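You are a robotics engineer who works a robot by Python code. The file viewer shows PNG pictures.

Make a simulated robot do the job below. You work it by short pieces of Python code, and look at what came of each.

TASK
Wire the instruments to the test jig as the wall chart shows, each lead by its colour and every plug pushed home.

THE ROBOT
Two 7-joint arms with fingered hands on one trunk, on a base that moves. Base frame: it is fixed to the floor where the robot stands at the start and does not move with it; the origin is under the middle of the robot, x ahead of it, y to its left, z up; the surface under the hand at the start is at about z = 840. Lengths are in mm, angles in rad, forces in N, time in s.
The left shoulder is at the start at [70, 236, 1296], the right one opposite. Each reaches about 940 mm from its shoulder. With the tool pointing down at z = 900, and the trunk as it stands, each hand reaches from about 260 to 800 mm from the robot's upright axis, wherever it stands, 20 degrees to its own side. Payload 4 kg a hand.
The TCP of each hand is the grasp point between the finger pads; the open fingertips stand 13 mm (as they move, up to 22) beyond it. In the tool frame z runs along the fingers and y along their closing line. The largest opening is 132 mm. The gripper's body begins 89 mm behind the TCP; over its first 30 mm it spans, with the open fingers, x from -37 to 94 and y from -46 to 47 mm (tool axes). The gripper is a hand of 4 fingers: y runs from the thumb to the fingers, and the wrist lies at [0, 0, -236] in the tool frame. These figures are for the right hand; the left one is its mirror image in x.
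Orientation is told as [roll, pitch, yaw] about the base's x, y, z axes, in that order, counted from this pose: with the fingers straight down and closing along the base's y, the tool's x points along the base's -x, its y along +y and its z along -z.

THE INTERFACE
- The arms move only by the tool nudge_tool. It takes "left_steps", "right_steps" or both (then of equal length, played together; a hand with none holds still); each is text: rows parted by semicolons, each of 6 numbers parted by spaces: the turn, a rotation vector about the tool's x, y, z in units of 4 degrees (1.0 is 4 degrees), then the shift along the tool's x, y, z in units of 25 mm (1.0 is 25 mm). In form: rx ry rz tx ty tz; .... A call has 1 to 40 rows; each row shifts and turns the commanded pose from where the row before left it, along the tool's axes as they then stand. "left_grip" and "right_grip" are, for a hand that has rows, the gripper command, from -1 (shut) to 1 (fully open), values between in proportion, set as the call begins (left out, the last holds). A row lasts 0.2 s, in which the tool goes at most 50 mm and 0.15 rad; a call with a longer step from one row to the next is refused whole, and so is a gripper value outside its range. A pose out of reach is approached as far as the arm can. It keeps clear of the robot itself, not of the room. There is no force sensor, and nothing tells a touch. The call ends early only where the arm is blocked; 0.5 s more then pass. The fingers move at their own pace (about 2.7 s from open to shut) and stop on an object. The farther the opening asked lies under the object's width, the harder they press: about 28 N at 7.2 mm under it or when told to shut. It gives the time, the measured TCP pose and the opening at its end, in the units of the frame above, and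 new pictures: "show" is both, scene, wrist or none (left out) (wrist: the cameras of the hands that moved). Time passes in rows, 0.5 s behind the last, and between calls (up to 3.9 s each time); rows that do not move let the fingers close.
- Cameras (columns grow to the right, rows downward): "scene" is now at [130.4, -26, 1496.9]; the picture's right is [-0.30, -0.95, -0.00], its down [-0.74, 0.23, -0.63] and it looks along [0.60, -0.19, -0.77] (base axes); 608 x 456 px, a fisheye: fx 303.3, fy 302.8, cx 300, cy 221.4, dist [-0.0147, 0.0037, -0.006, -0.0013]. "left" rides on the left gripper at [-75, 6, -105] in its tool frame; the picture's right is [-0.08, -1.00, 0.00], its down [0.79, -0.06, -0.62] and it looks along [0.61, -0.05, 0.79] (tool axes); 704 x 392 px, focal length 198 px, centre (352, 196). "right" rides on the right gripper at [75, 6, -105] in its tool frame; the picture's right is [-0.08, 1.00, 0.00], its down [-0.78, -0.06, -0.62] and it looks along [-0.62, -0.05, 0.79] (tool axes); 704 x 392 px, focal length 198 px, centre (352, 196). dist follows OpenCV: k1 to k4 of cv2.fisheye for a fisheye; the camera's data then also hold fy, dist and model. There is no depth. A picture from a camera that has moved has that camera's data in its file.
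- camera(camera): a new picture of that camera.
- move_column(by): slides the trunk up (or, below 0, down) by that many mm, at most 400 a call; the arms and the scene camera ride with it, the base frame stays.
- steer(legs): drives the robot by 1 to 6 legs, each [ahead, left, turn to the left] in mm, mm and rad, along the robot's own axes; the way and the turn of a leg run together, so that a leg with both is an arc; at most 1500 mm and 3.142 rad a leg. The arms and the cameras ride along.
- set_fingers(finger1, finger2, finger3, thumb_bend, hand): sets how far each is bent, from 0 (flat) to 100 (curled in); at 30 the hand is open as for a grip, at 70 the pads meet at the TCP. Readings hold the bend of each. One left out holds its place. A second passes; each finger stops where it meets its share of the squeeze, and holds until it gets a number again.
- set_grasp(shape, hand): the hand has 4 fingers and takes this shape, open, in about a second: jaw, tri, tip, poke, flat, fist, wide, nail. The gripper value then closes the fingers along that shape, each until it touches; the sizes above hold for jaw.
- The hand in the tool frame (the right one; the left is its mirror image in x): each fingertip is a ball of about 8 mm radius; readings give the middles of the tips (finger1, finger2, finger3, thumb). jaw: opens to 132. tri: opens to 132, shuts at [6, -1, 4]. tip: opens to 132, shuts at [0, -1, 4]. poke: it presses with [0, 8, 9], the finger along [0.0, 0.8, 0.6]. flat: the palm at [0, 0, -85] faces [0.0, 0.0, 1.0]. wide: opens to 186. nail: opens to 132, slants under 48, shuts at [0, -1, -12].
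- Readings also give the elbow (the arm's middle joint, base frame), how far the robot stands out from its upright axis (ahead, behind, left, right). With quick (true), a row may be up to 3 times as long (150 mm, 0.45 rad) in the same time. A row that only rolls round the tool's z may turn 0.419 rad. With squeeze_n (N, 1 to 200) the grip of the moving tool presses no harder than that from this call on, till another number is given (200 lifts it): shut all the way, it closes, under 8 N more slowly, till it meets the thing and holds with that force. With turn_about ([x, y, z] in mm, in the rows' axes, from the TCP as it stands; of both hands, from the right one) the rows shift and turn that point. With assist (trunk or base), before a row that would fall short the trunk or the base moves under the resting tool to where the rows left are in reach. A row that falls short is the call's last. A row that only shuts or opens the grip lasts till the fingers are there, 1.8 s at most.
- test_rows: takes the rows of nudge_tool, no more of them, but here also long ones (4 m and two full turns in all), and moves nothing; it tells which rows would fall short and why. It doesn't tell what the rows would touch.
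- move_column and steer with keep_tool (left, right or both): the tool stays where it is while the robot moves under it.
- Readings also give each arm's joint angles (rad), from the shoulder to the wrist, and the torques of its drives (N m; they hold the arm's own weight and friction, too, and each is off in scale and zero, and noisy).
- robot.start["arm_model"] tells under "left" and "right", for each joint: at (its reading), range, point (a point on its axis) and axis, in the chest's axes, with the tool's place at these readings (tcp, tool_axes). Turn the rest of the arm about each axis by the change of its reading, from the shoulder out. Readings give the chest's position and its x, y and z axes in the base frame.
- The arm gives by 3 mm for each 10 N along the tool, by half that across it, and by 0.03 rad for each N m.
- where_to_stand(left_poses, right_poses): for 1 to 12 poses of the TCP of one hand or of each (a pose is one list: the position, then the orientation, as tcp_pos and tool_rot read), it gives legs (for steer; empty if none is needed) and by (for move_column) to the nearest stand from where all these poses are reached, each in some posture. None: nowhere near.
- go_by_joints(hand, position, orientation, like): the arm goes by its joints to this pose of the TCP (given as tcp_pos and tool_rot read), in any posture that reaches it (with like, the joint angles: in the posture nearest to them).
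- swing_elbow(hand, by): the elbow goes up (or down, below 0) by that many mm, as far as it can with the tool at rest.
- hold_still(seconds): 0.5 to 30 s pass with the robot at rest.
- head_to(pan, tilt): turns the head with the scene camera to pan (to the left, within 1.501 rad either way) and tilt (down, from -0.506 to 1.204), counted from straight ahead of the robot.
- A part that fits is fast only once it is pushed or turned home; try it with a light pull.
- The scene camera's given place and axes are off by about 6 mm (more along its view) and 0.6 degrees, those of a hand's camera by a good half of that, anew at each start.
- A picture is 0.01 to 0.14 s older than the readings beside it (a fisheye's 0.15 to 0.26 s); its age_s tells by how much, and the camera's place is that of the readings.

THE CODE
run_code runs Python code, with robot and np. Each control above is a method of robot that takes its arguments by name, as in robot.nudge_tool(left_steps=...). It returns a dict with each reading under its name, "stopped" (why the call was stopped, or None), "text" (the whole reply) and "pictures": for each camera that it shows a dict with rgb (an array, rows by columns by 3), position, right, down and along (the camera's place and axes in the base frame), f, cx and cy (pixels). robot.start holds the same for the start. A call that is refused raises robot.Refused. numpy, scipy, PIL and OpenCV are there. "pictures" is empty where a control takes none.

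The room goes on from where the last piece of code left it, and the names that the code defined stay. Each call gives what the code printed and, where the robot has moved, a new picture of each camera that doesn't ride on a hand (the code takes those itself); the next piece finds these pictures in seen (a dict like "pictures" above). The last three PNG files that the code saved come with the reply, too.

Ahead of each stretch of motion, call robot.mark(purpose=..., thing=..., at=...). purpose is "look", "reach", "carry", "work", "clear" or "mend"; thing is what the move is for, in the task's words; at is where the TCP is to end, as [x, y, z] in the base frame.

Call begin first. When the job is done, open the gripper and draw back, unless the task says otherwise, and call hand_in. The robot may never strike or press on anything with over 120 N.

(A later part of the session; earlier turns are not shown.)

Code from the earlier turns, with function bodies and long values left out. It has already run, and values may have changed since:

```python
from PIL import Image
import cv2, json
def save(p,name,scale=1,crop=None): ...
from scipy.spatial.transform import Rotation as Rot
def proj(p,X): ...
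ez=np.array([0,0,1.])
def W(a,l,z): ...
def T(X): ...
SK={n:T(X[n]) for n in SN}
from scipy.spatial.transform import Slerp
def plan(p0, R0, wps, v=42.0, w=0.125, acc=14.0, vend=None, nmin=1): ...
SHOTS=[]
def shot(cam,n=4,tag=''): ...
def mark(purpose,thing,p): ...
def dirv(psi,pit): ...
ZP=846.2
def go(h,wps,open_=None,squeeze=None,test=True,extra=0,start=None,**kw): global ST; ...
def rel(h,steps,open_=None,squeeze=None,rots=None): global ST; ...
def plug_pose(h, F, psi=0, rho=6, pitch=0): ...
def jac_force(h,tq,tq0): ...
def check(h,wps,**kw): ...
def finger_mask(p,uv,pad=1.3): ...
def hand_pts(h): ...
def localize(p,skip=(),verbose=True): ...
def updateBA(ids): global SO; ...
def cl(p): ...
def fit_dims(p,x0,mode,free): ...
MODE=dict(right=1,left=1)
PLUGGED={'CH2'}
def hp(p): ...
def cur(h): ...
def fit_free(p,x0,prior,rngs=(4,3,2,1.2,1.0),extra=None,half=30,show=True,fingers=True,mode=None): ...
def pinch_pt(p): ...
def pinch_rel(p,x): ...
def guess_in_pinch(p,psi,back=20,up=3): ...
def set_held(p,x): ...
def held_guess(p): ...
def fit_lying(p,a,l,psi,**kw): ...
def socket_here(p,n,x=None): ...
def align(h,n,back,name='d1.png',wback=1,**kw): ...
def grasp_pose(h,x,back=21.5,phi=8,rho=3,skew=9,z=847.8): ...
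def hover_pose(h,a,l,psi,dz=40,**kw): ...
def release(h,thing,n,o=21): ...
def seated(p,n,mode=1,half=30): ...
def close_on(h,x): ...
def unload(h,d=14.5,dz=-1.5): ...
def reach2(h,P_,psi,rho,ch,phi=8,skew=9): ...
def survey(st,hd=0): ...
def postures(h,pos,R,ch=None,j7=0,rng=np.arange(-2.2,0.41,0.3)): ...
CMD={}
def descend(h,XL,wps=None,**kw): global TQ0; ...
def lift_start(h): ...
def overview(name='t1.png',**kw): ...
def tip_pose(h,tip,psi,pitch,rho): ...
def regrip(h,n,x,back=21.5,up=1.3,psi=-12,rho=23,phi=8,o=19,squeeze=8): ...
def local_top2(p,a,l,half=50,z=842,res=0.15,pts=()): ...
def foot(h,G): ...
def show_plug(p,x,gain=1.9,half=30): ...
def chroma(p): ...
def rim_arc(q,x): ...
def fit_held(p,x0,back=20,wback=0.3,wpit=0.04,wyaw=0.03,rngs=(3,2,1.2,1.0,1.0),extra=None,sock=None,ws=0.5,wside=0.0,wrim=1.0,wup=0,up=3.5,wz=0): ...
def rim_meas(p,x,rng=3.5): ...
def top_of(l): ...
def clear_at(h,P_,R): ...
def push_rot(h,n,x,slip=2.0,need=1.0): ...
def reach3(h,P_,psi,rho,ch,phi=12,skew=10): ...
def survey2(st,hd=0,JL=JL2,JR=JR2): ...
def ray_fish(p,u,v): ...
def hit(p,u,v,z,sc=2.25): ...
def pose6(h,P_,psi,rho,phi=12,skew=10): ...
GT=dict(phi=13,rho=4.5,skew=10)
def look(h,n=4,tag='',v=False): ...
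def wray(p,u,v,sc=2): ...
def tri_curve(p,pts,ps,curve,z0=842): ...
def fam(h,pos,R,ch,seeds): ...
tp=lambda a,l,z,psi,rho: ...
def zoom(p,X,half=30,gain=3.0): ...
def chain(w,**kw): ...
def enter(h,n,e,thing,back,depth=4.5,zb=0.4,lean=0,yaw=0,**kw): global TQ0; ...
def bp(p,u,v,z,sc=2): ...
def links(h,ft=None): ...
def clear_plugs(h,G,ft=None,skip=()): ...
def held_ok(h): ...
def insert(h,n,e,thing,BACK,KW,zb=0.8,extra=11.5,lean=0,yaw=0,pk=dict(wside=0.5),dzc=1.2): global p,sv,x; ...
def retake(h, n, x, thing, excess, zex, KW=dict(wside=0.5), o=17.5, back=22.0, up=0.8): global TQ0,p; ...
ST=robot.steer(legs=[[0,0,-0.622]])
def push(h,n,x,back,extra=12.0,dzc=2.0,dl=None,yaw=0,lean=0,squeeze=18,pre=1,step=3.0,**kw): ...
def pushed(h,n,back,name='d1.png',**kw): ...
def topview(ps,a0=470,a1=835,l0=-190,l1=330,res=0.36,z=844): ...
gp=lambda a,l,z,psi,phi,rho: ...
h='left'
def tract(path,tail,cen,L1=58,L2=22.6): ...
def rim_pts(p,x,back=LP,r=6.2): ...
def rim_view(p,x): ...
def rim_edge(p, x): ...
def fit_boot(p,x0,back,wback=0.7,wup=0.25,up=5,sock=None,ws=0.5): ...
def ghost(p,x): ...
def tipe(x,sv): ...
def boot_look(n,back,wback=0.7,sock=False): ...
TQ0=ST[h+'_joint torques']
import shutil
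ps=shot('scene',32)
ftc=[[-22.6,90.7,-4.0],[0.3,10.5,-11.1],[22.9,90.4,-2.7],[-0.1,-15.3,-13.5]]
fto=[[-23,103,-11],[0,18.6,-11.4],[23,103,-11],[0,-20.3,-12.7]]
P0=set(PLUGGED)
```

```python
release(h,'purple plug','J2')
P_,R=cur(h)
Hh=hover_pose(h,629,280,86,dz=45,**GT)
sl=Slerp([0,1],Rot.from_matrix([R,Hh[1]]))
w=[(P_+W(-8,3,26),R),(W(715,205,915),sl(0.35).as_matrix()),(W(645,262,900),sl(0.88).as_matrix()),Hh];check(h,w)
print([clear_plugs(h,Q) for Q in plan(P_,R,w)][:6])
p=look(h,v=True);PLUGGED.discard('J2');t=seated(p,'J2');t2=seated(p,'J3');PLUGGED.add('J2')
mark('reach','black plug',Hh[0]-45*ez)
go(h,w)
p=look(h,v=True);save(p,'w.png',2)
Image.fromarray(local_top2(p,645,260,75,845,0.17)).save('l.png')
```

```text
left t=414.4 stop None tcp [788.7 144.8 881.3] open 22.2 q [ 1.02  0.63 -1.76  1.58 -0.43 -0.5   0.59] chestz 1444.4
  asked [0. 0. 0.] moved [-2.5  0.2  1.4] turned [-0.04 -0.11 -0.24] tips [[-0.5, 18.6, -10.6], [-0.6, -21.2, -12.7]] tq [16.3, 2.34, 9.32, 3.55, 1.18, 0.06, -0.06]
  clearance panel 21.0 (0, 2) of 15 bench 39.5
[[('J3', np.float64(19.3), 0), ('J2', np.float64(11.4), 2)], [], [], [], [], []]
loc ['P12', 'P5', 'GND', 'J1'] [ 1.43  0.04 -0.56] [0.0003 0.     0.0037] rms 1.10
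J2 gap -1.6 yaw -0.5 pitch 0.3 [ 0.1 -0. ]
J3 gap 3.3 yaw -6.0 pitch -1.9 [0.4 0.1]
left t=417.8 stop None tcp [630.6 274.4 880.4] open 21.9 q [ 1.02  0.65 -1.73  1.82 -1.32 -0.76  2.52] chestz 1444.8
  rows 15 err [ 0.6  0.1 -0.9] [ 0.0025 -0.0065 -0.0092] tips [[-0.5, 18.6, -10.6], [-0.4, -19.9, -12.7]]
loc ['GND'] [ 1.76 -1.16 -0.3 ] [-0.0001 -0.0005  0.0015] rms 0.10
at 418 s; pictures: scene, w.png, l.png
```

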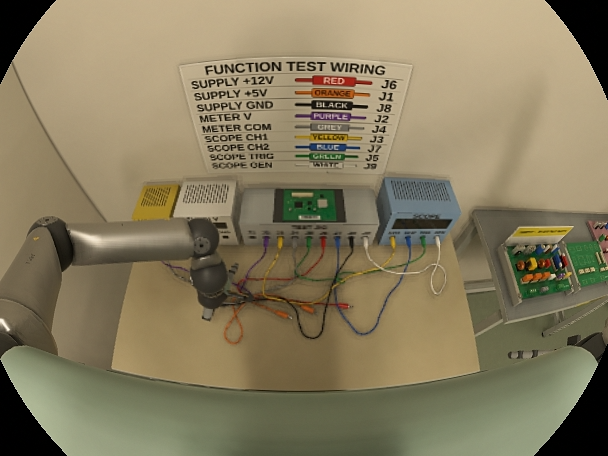

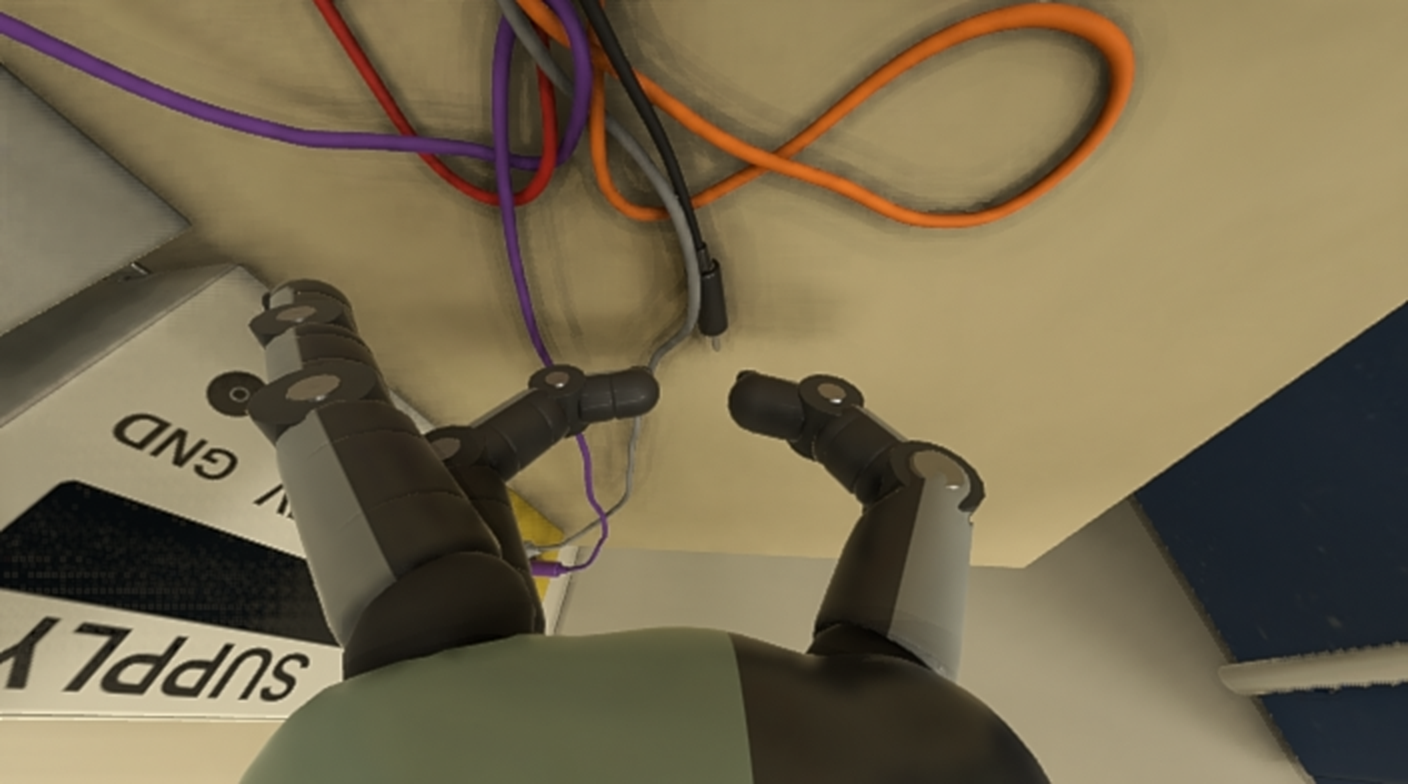

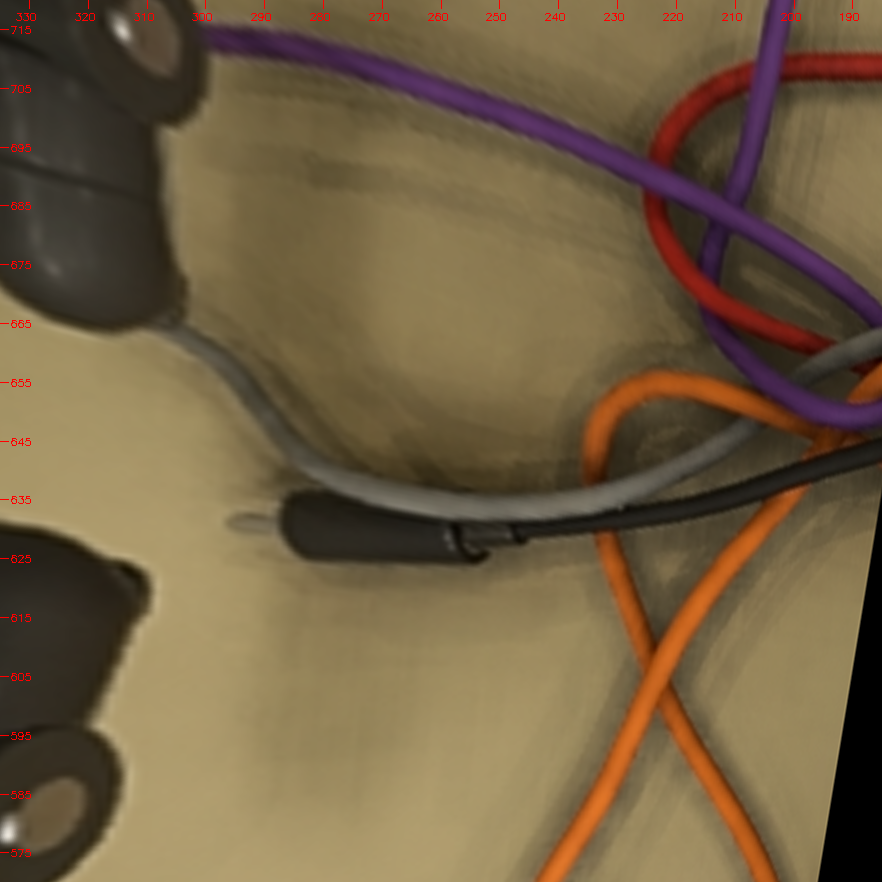

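```python
L=[q for q in SHOTS if q['cam']=='left' and 'b' in q]
cand=[q for q in L if 397<q['st'].get('time',q['st'].get('t',0))<409] if ('time' in L[-1]['st'] or 't' in L[-1]['st']) else []
print([k for k in L[-1]['st']][:12],len(cand))
for i,q in enumerate(L[-22:]): print(i-22,np.round(T(q['position'])),np.round(proj(cl(q),W(*SK['J3']))))
```

```text
['stopped', 'time_s', 'left_tcp_pos', 'left_tool_rot', 'left_opening', 'left_shape', 'left_bend', 'left_fingertips', 'left_joint angles', 'left_joint torques', 'left_elbow', 'right_tcp_pos'] 0
-22 [662. 222. 963.] [229. 259.]
-21 [664. 235. 934.] [224. 299.]
-20 [665. 234. 933.] [227. 297.]
-19 [614. 232. 938.] [251. 308.]
-18 [614. 248. 938.] [256. 290.]
-17 [612. 284. 940.] [234. 264.]
-16 [622. 283. 938.] [239. 259.]
-15 [675. 300. 924.] [134. 267.]
-14 [651. 291. 927.] [ 11. 235.]
-13 [679. 298. 925.] [-82. 207.]
-12 [681. 300. 926.] [-88. 203.]
-11 [665. 285. 954.] [147. 215.]
-10 [663. 177. 948.] [310. 216.]
-9 [663. 177. 948.] [310. 216.]
-8 [660. 166. 939.] [303. 206.]
-7 [667. 165. 939.] [303. 202.]
-6 [674. 165. 938.] [301. 202.]
-5 [681. 166. 939.] [300. 200.]
-4 [681. 165. 938.] [300. 201.]
-3 [679. 164. 939.] [302. 198.]
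-2 [677. 165. 940.] [302. 198.]
-1 [605. 181. 966.] [-695. -291.]
at 418 s; pictures: none, as the robot has not moved
```

```python
ims=[]
for i in (-15,-11):
    for n,md in (('J3',1),('J4',0),('J5',1)):
        try: ims.append(cv2.resize(seated(L[i],n,md,half=40),(480,480)))
        except Exception as ex: print(n,ex);ims.append(np.zeros((480,480,3),np.uint8))
Image.fromarray(np.vstack([np.hstack(ims[:3]),np.hstack(ims[3:])])).save('z.png')
MODE[h]=0
XL,t=fit_lying(p,630,268,87);Image.fromarray(t).save('d0.png')
```

```text
J3 gap 0.2 yaw 4.1 pitch 0.6 [ 0.1 -0. ]
J4 gap 0.6 yaw 3.6 pitch 1.3 [-0.1  0.4]
J5 gap 0.3 yaw 3.3 pitch 0.2 [ 0.  -0.1]
J3 gap 0.8 yaw 2.5 pitch 1.5 [0.  0.1]
J4 gap 0.5 yaw 4.1 pitch 0.7 [ 0.  -0.1]
J5 gap 0.9 yaw 0.5 pitch 1.2 [ 0.  -0.1]
plug [630.67, 280.99, 846.2, 88.91, -0.0] tip [630.9 295.  846.2] res 0.54 med 0.15 n 54
at 418 s; pictures: z.png, d0.png
```

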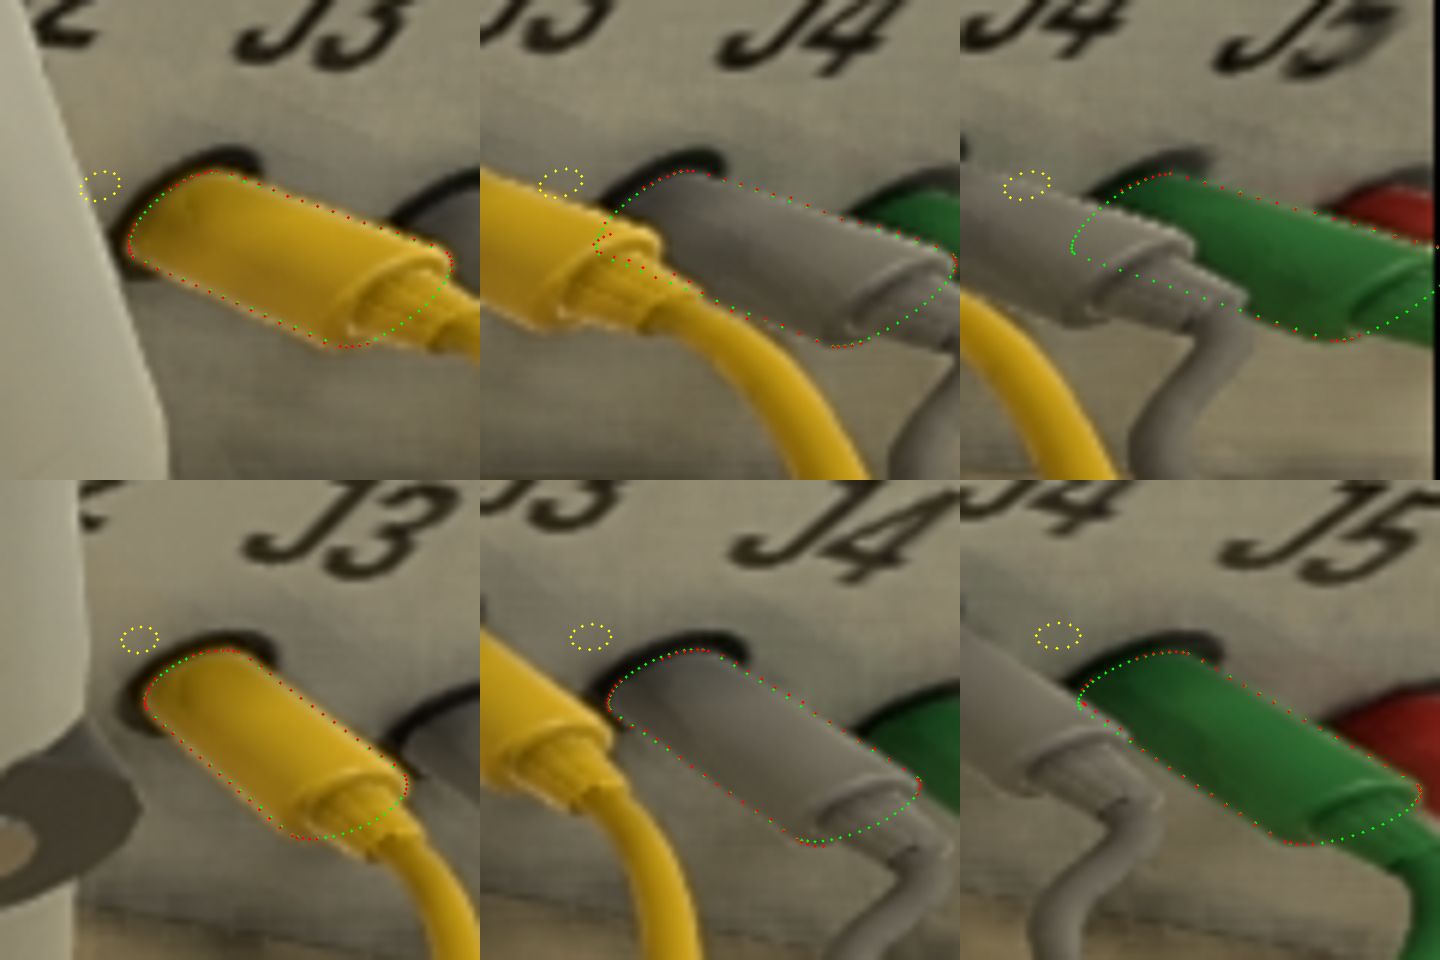

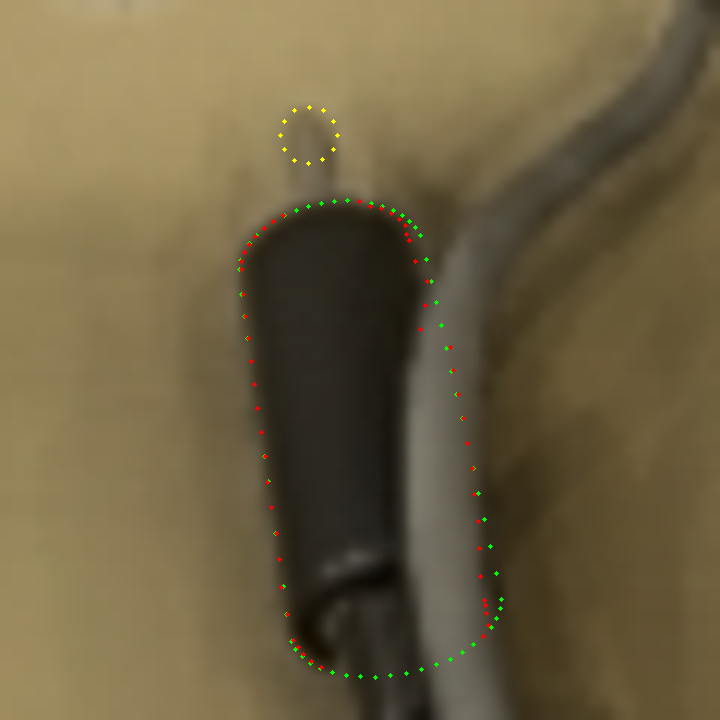

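```python
XL[0]-=0.3;d=dirv(XL[3],0);lf=np.cross(ez,d)
G=grasp_pose(h,XL,back=23.2,phi=13,rho=4.3,skew=10,z=848.2)
w=[(G[0]+50*d+16*ez+1.0*lf,G[1]),(G[0]+50*d+2.5*ez+1.5*lf,G[1]),(G[0]+38*d+1.0*ez+2.0*lf,G[1]),(G[0]+1.6*lf,G[1])];check(h,w)
foot(h,w[1]);print();foot(h,w[-1])
TQ0=ST[h+'_joint torques']
mark('reach','black plug',G[0])
go(h,w,v=14,acc=7);CMD[h]=G
print('force',jac_force(h,ST[h+'_joint torques'],TQ0)[0])
p=look(h,v=True);save(p,'w.png',2)
x,t=fit_lying(p,630,267.5,88);print('pinch',pinch_rel(p,x));Image.fromarray(t).save('d0.png')
```

```text
clearance panel 82.0 (0, 2) of 6 bench -2.8
0 [727.3 264.  854.1] under 5.6
1 [648.1 302.8 850.2] under 1.7
2 [732.8 309.1 863.7] under 15.2
3 [610.2 309.9 849.4] under 0.9
6 [714.4 264.2 864.7] under 14.7
13 [588.4 313.7 849.7] under -0.3
15 [669.  297.6 856.7] under 8.2

0 [726.3 214.1 851.6] under 3.1
1 [647.  252.8 847.7] under -0.8
2 [731.7 259.1 861.2] under 12.7
3 [609.1 259.9 846.9] under -1.6
6 [713.3 214.2 862.2] under 12.2
13 [587.4 263.7 847.2] under -2.8
15 [668.  247.6 854.2] under 5.7
left t=420.3 stop None tcp [629.7 263.  838.6] open 21.9 q [ 0.95  0.58 -1.74  1.68 -1.23 -0.76  2.48] chestz 1445.2
  rows 10 err [-0.2  2.7  2.6] [-0.0039  0.0065  0.0026] tips [[0.5, 19.1, -9.9], [-0.4, -19.9, -12.7]]
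force [-0.8 -5.9 -7.1]
loc ['P5', 'GND'] [ 0.08 -2.58  0.01] [ 0.0018 -0.0004  0.0027] rms 0.74
plug [629.15, 280.99, 846.2, 89.36, -0.0] tip [629.3 295.  846.2] res 0.77 med 0.39 n 27
pinch [22.89279566  0.17513682  4.7384588 ]
at 421 s; pictures: scene, w.png, d0.png
```

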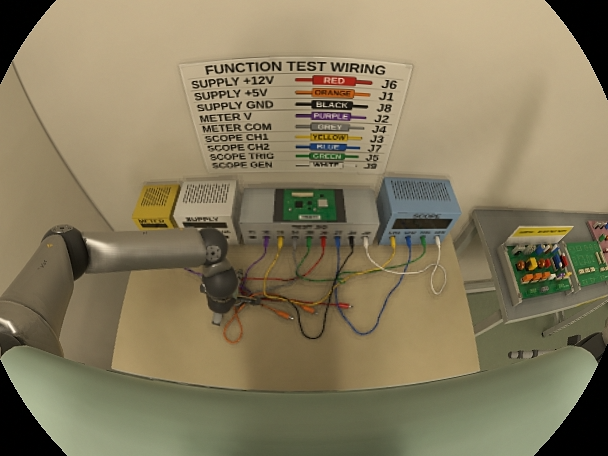

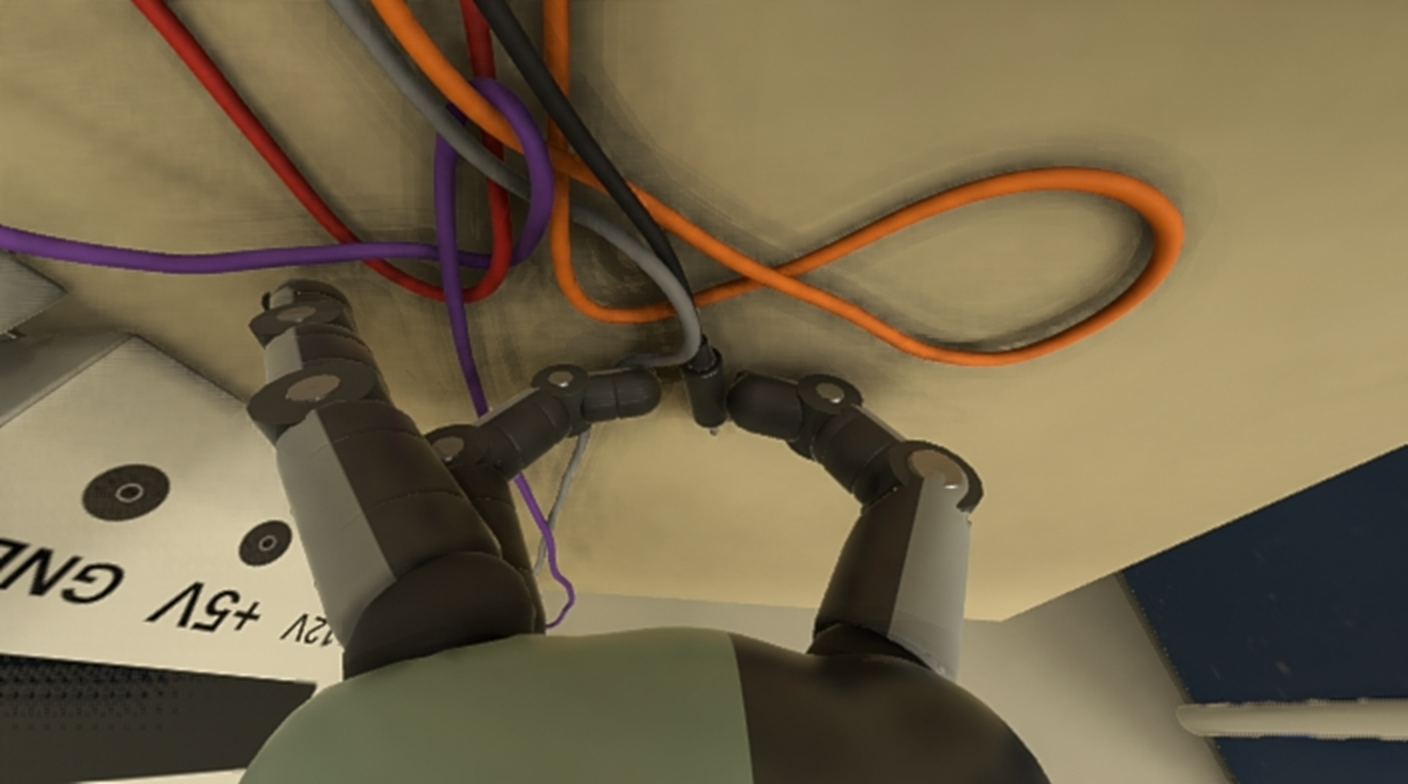

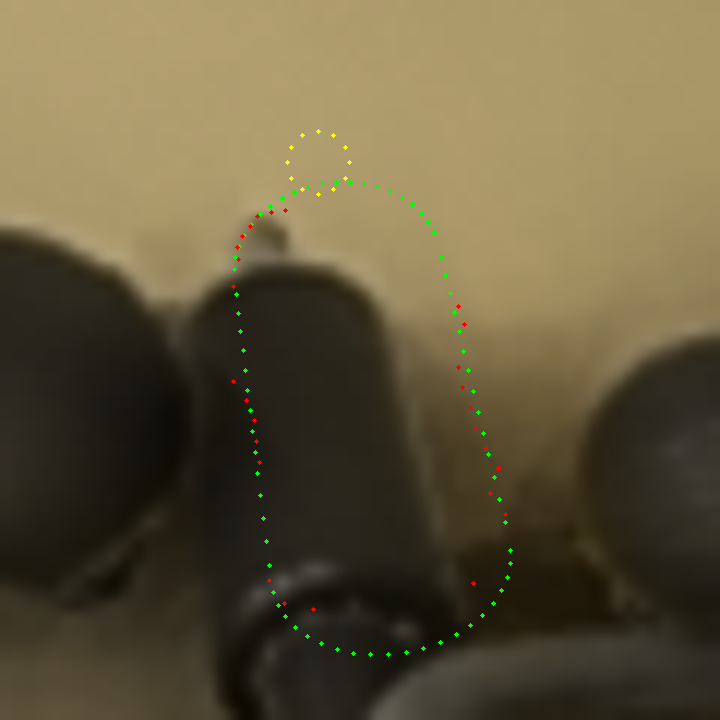

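```python
x,t=fit_lying(p,626,260,90);print('pinch',pinch_rel(p,x));Image.fromarray(t).save('d0.png')
Image.fromarray(np.clip(local_top2(p,630,250,45,846,0.11)*1.5,0,255).astype(np.uint8)).save('l.png')
```

```text
plug [624.73, 272.48, 846.2, 92.21, -0.0] tip [624.2 286.5 846.2] res 0.55 med 0.27 n 44
pinch [14.51720897  3.77009862  4.48378952]
at 421 s; pictures: d0.png, l.png
```

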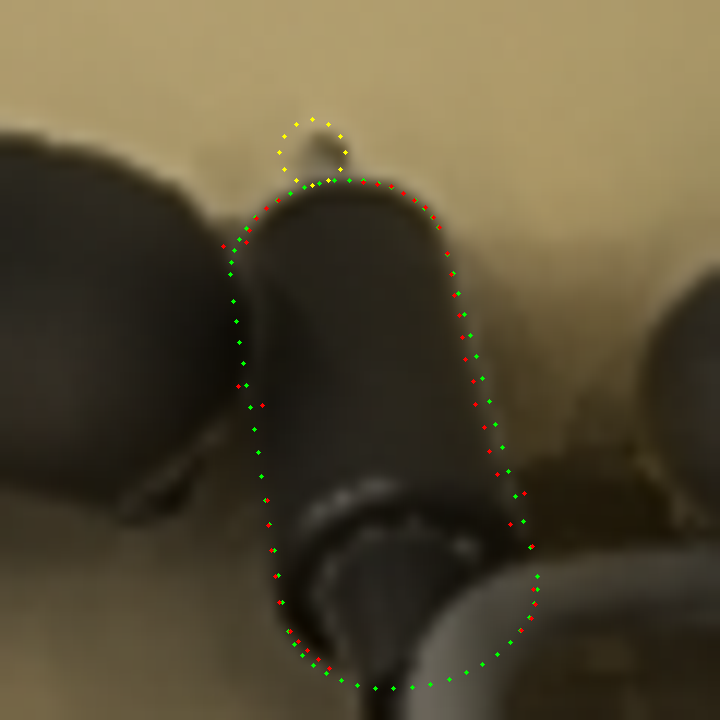

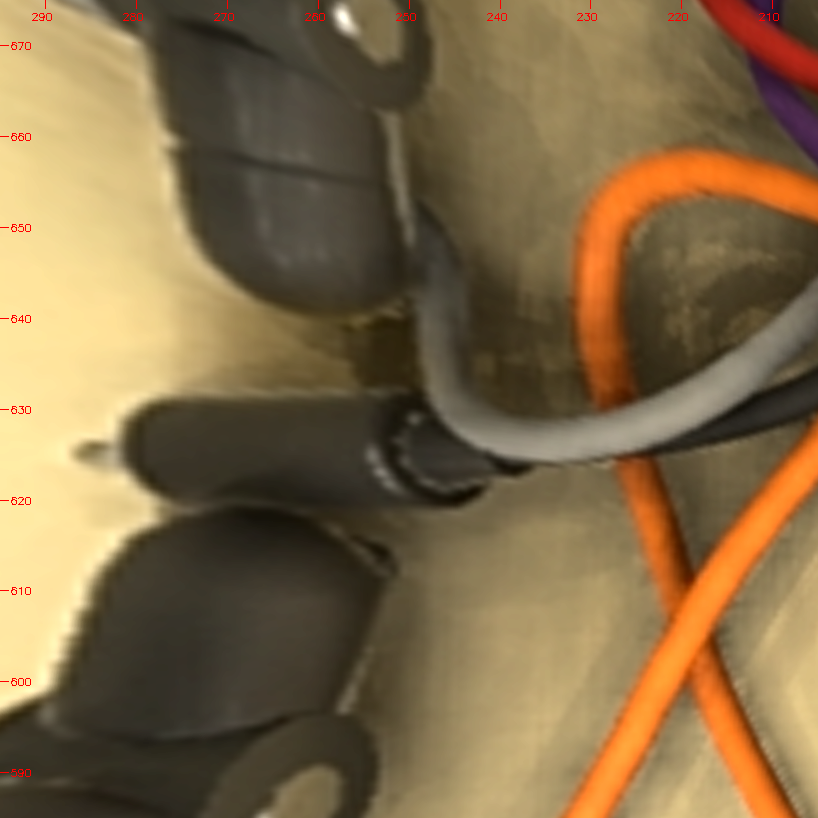

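```python
rel(h,[(-1.5,-3,0.3),(-1.2,-3.2,0),(-0.3,-2,0)])
print('force',jac_force(h,ST[h+'_joint torques'],TQ0)[0])
p=look(h,v=True);save(p,'w.png',2)
x,t=fit_lying(p,625,258,92);print('pinch',pinch_rel(p,x));Image.fromarray(t).save('d0.png')
```

```text
left t=421.9 stop None tcp [626.8 256.1 838.7] open 22.2 q [ 0.95  0.57 -1.74  1.68 -1.25 -0.76  2.5 ] chestz 1445.2
  asked [-3.  -8.2  0.3] moved [-1.3 -3.5 -0.4] turned [-0.06  0.08  0.04] tips [[0.1, 19.6, -9.9], [-0.4, -19.9, -12.7]] tq [8.69, -3.23, 6.68, 6.56, 1.44, 1.57, -0.14]
force [-3.6 -9.1 -9.1]
loc ['P5', 'GND'] [-0.85 -2.82  0.75] [ 0.0027 -0.0011  0.003 ] rms 0.46
plug [625.27, 271.31, 846.2, 93.46, -0.0] tip [624.4 285.3 846.2] res 0.49 med 0.25 n 53
pinch [19.31315476  0.54470936  5.3213974 ]
at 422 s; pictures: scene, w.png, d0.png
```

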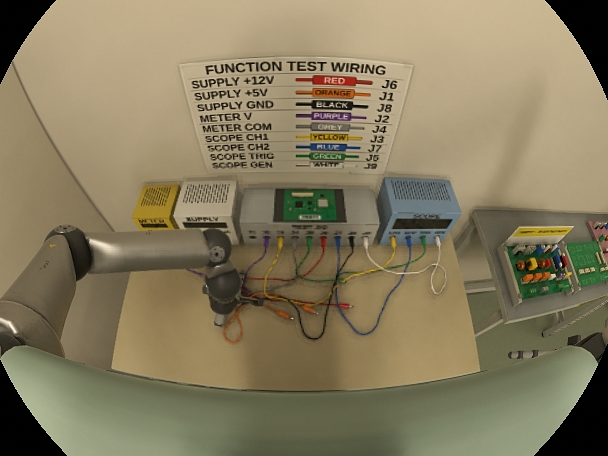

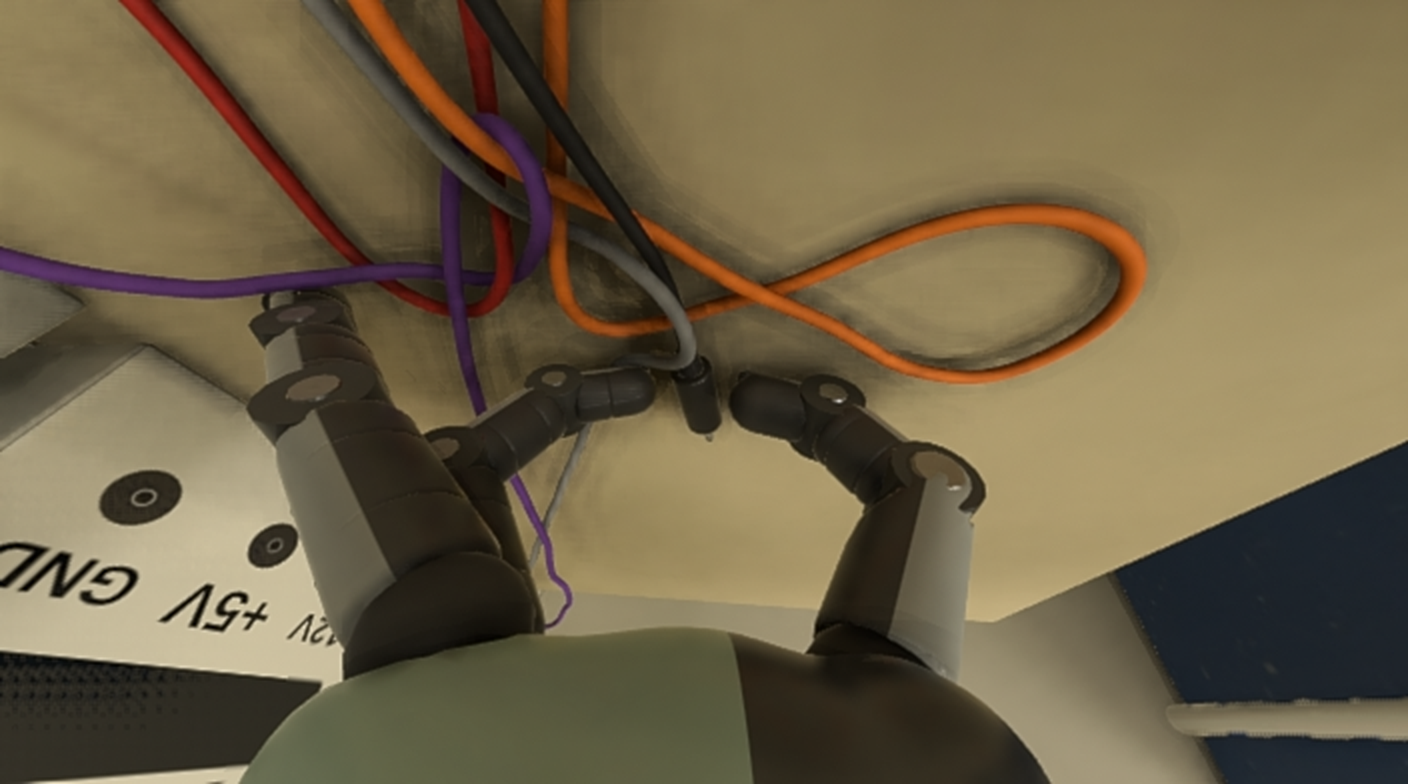

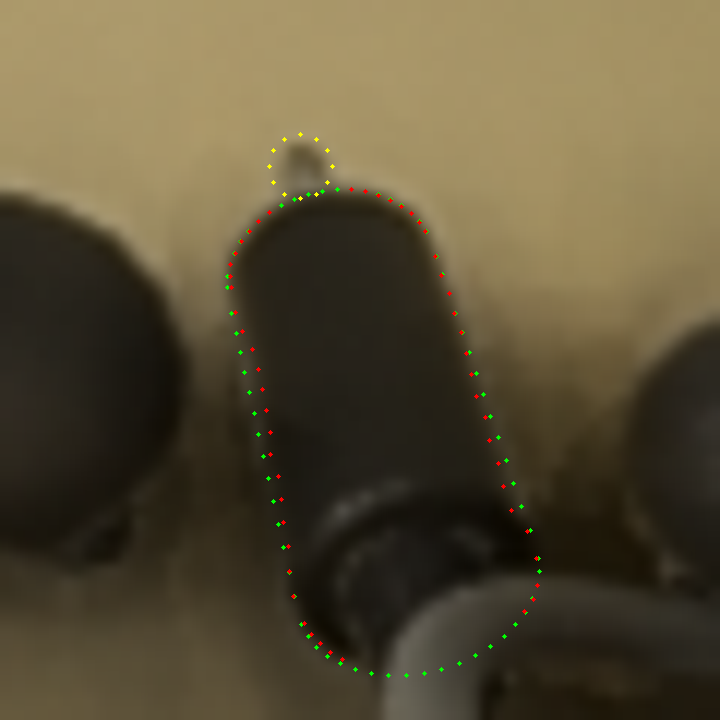

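```python
rel(h,[(0.5,2.0,0.4),(0,0,0),(0,0,0),(0,0,0)],rots=[(0,0,3),(0,0,0),(0,0,0),(0,0,0)],open_=0,squeeze=5)
print('force',jac_force(h,ST[h+'_joint torques'],TQ0)[0],held_ok(h),ST[h+'_bend'])
p=look(h,v=True);save(p,'w.png',2)
x,t=fit_free(p,x,lambda y:np.array([(y[2]-ZP)*5,(y[4]+1)*0.1,pinch_rel(p,y)[1]*1.0]));pr=pinch_rel(p,x);print('  pinch',np.round(pr,1))
Image.fromarray(np.hstack([t,np.clip(t*2.2,0,255).astype(np.uint8)])).save('d0.png');set_held(p,x);BACK=pr[0]
```

```text
left t=423.3 stop None tcp [626.  256.2 838.8] open 8.7 q [ 0.94  0.56 -1.72  1.67 -1.27 -0.76  2.55] chestz 1445.1
  asked [0.5 2.  0.4] moved [-1.6  1.8 -1.4] turned [-0.02 -0.08  2.47] tips [[0.2, 10.8, -9.7], [-0.3, -15.9, -12.7]] tq [11.47, 0.03, 6.97, 5.36, 0.76, 0.31, -0.1]
force [-1.9 -4.1 -4. ] True [2.0, 73.0, 1.0, 56.0]
loc ['P5', 'GND'] [-0.32 -2.58  0.29] [ 0.0031 -0.0006  0.0014] rms 0.19
plug [622.22, 269.99, 846.2, 92.31, -1.68] tip [621.7 284.  845.8] res 0.18 med 0.12 n 33
  pinch [18.2 -0.4  3.8]
at 424 s; pictures: scene, w.png, d0.png
```

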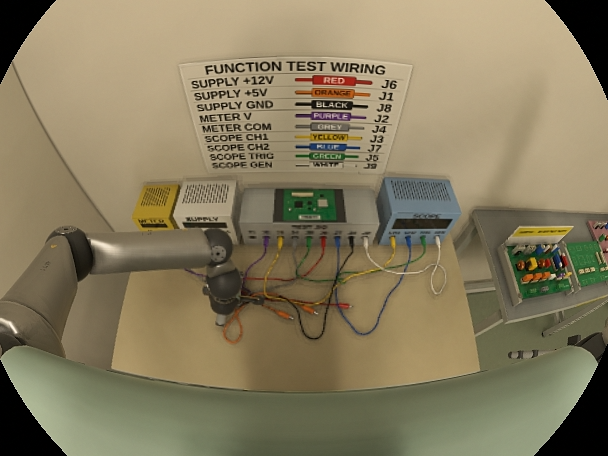

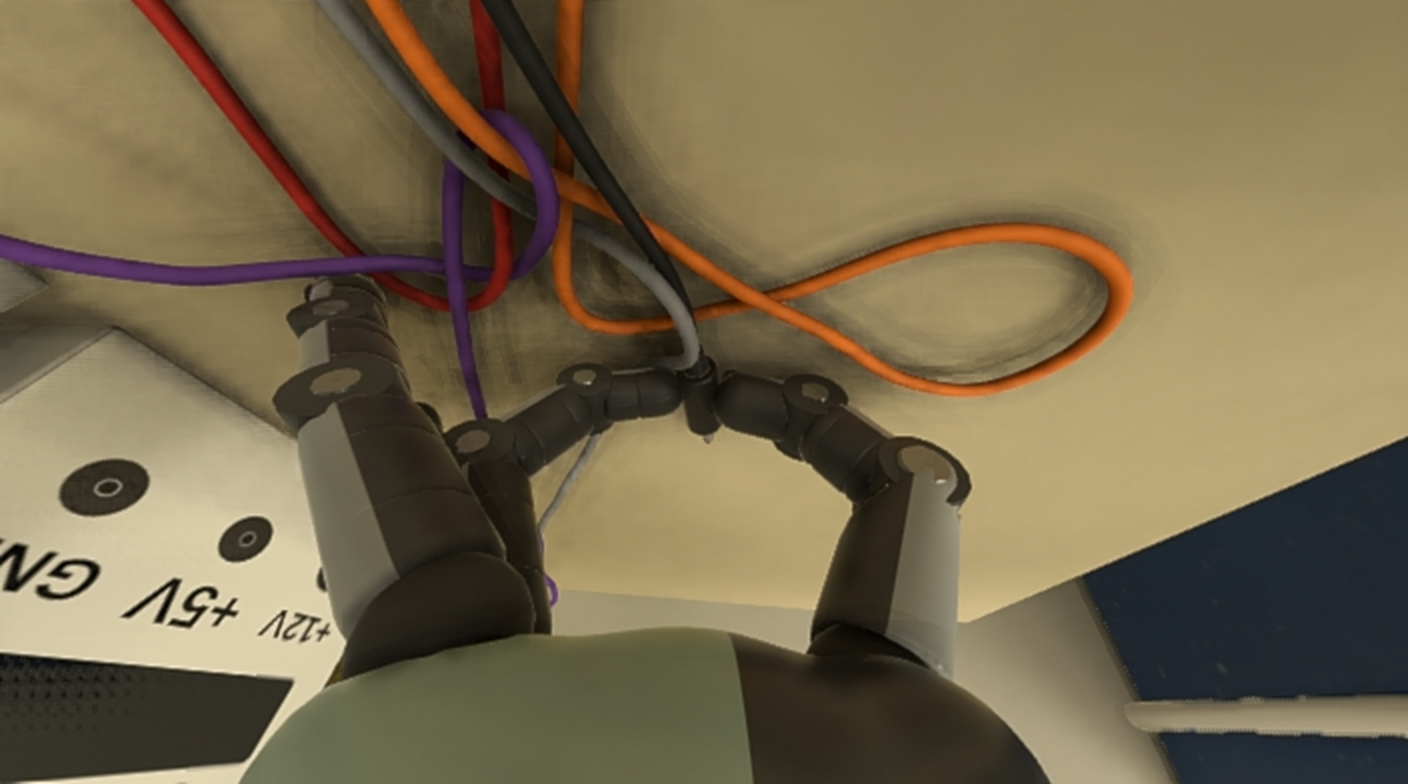

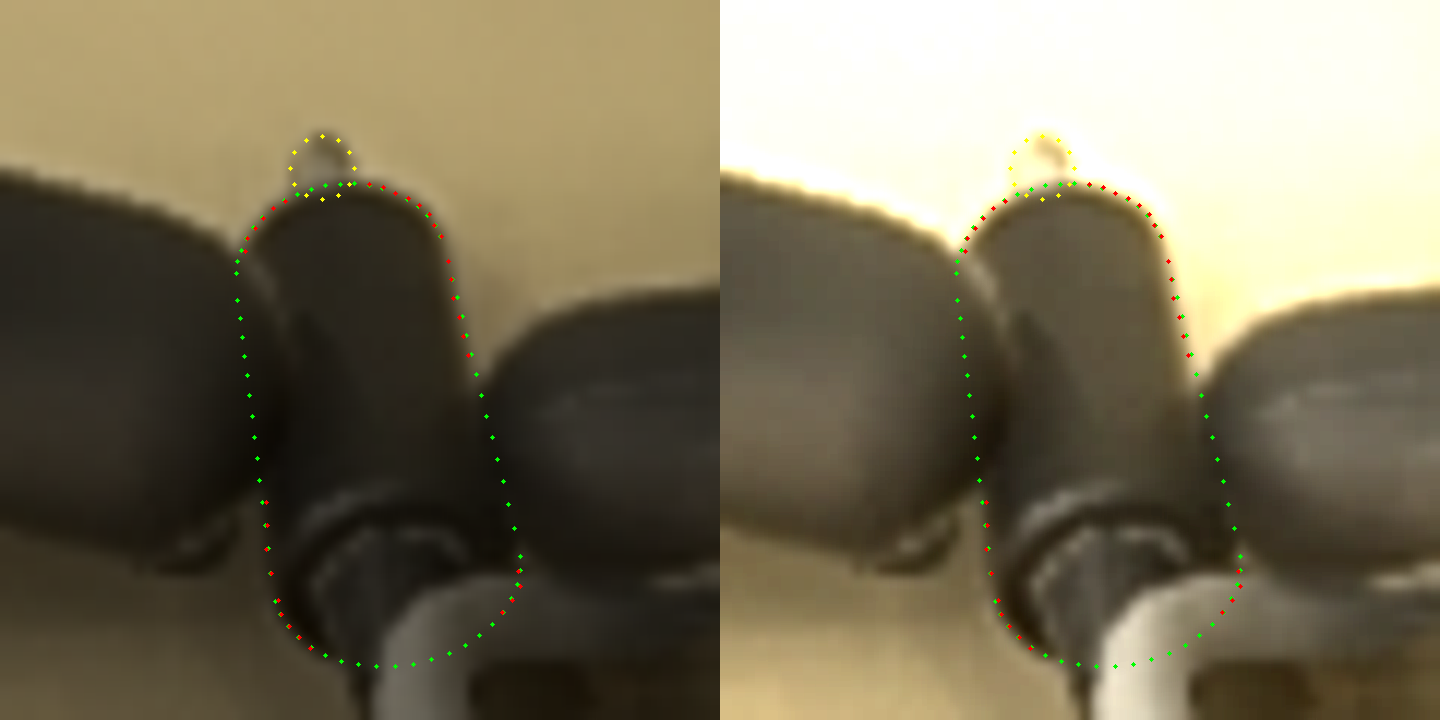

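```python
s=SK['GND'];ft=ST[h+'_fingertips'];C=cur(h)
w1=[(C[0]+W(-5,9,4),C[1]),(C[0]+W(-11,24,16),C[1]),plug_pose(h,(630,335,890),psi=88,rho=9,pitch=0),plug_pose(h,(695,362,900),psi=66,rho=10,pitch=1),plug_pose(h,(745,352,900),psi=48,rho=11,pitch=2)]
check(h,w1)
mark('carry','black plug',plug_pose(h,(s[0]-22,s[1],s[2]),psi=-3,rho=12)[0])
go(h,w1,squeeze=7,v=24,acc=9,start=(C[0]+W(0,-2,-1.5),C[1]))
print(held_ok(h))
p=look(h,v=True);save(p,'w.png',2)
KW=dict(wrim=0,wback=0.7,wside=1.0,wup=0.3,up=4,wpit=0.05)
x,t=fit_held(p,held_guess(p),back=BACK,**KW);Image.fromarray(np.clip(t*1.8,0,255).astype(np.uint8)).save('d0.png')
ps=shot('scene',16);Image.fromarray(topview(ps,a0=490,a1=835,l0=-130,l1=400,res=0.36)).save('t1.png')
```

```text
clearance panel 7.1 (10, 2) of 11 bench 4.0
left t=426.5 stop None tcp [737.7 341.2 892.7] open 6.9 q [ 1.14  0.91 -1.86  1.77 -0.71 -0.65  1.33] chestz 1445.2
  rows 12 err [-0.   2.9 -0.3] [-0.0036 -0.0007  0.0053] tips [[0.2, 10.8, -9.7], [0.7, -15.9, -13.6]]
True
loc ['P12', 'J1'] [-0.84  0.32  0.44] [ 0.0015 -0.     -0.0003] rms 0.13
plug [744.3, 354.95, 900.26, 46.3, 3.24] tip [754.  365.1 901.1] res 0.38 med 0.12 n 33
  pinch back, side, up [18.2 -0.2  4.6]
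at 426 s; pictures: scene, w.png, d0.png, t1.png
```

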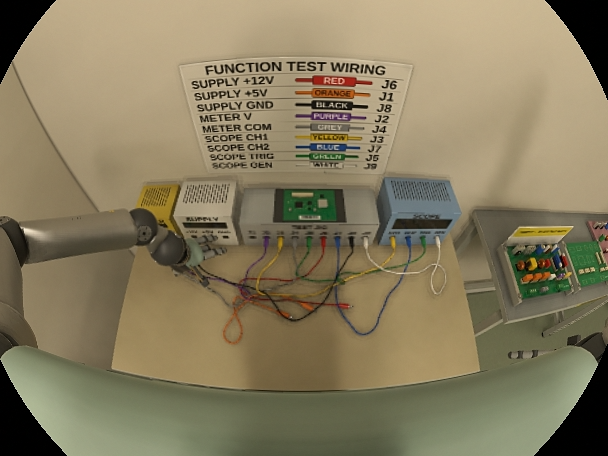

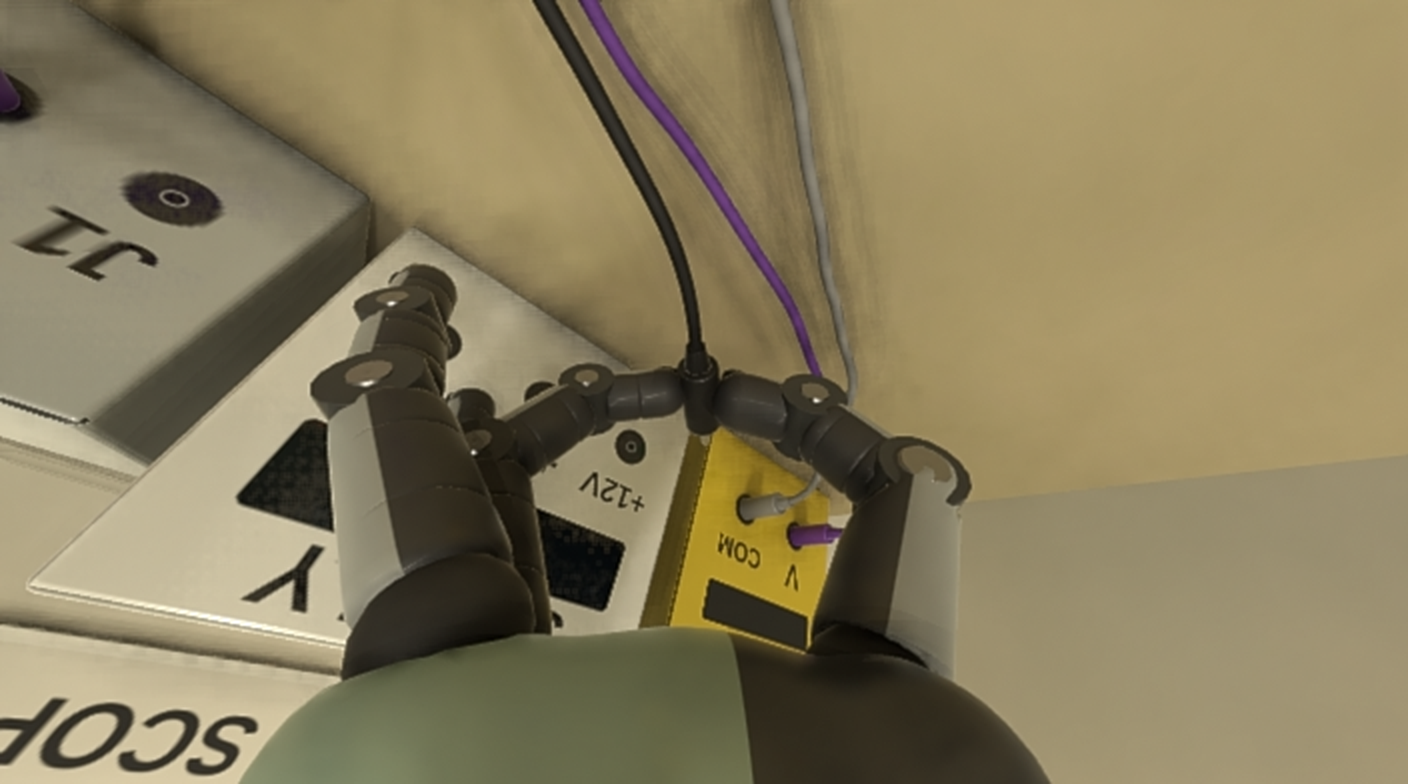

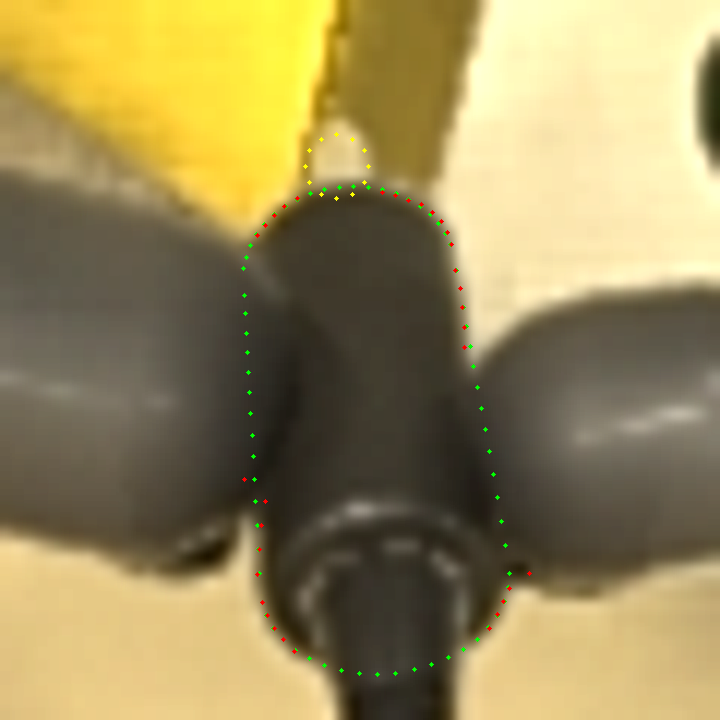

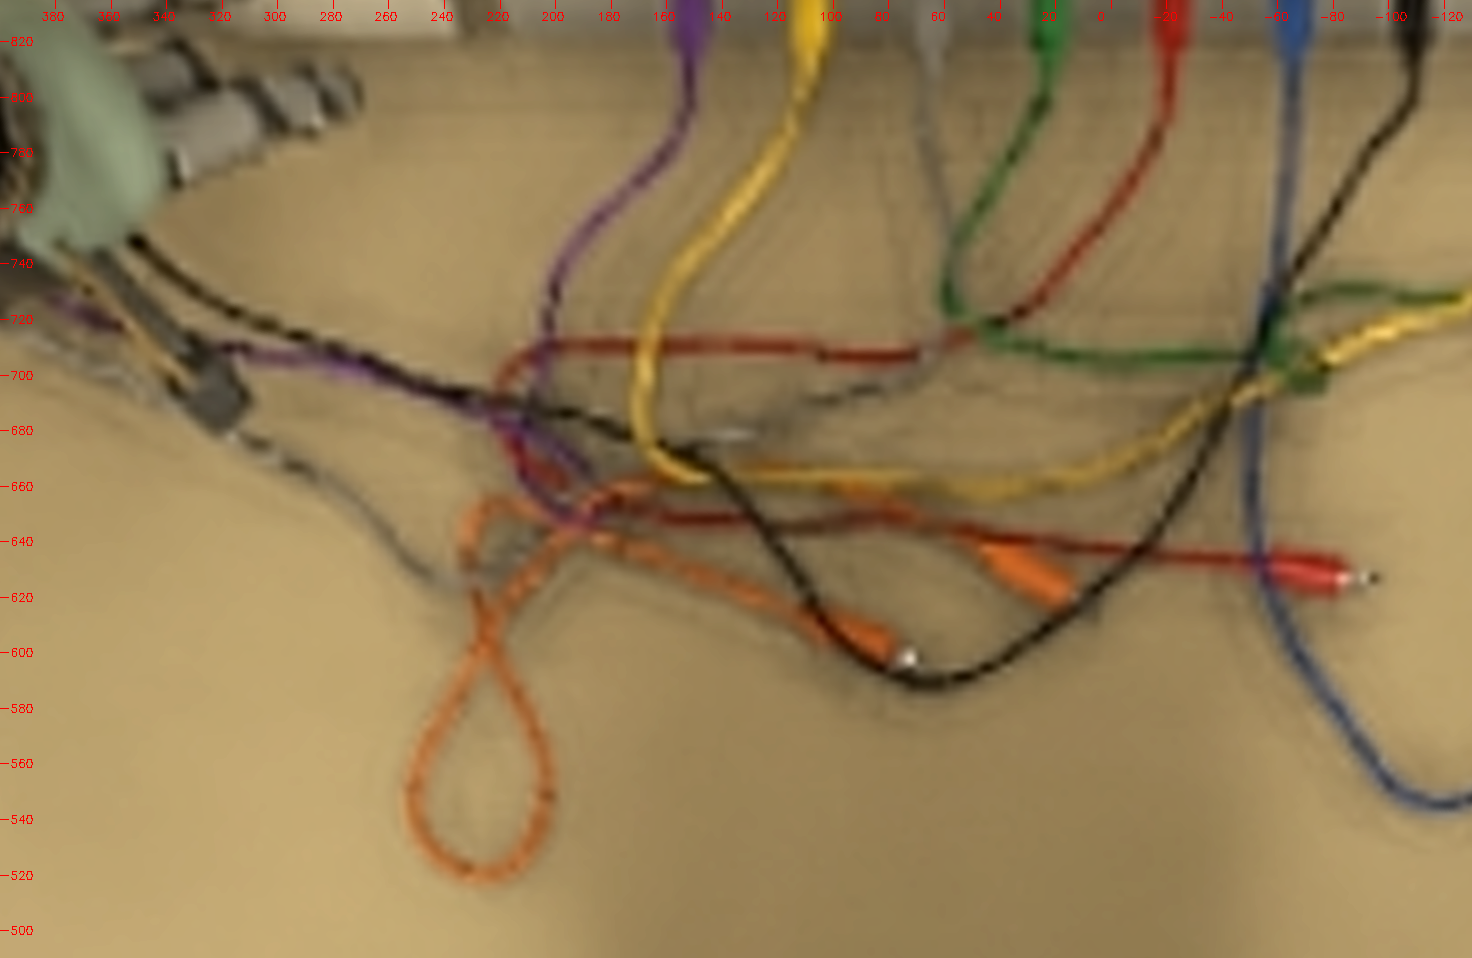

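```python
set_held(p,x)
w=[plug_pose(h,(735,392,902),psi=54,rho=11,pitch=3),plug_pose(h,(730,425,904),psi=58,rho=11,pitch=3)]
check(h,w);C=cur(h);print([clear_plugs(h,Q,ST[h+'_fingertips']) for Q in plan(*C,w,v=16,acc=7)])
go(h,w,v=16,acc=7)
print(held_ok(h))
p=look(h,v=True);save(p,'w.png',2)
x,t=fit_held(p,held_guess(p),back=BACK,**KW);Image.fromarray(np.clip(t*1.8,0,255).astype(np.uint8)).save('d0.png')
ps=shot('scene',16);Image.fromarray(topview(ps,a0=490,a1=835,l0=-130,l1=400,res=0.36)).save('t1.png')
```

```text
clearance panel 15.2 (0, 2) of 5 bench 49.9
[[], [], [], [], [], [], []]
left t=428.6 stop None tcp [724.  409.5 895.5] open 6.9 q [ 1.14  1.03 -1.85  1.77 -0.72 -0.62  1.42] chestz 1445.3
  rows 7 err [ 0.5 -0.6  0.2] [-0.0044 -0.0012 -0.0085] tips [[0.2, 10.8, -9.7], [0.7, -15.9, -13.6]]
True
loc ['P12', 'P5', 'GND'] [-1.52 -0.11  0.4 ] [ 0.0018  0.0004 -0.0009] rms 0.23
plug [729.61, 424.08, 904.13, 57.1, 5.68] tip [737.2 435.8 905.5] res 0.27 med 0.11 n 34
  pinch back, side, up [18.  -0.   6.1]
at 432 s; pictures: scene, w.png, d0.png, t1.png
```

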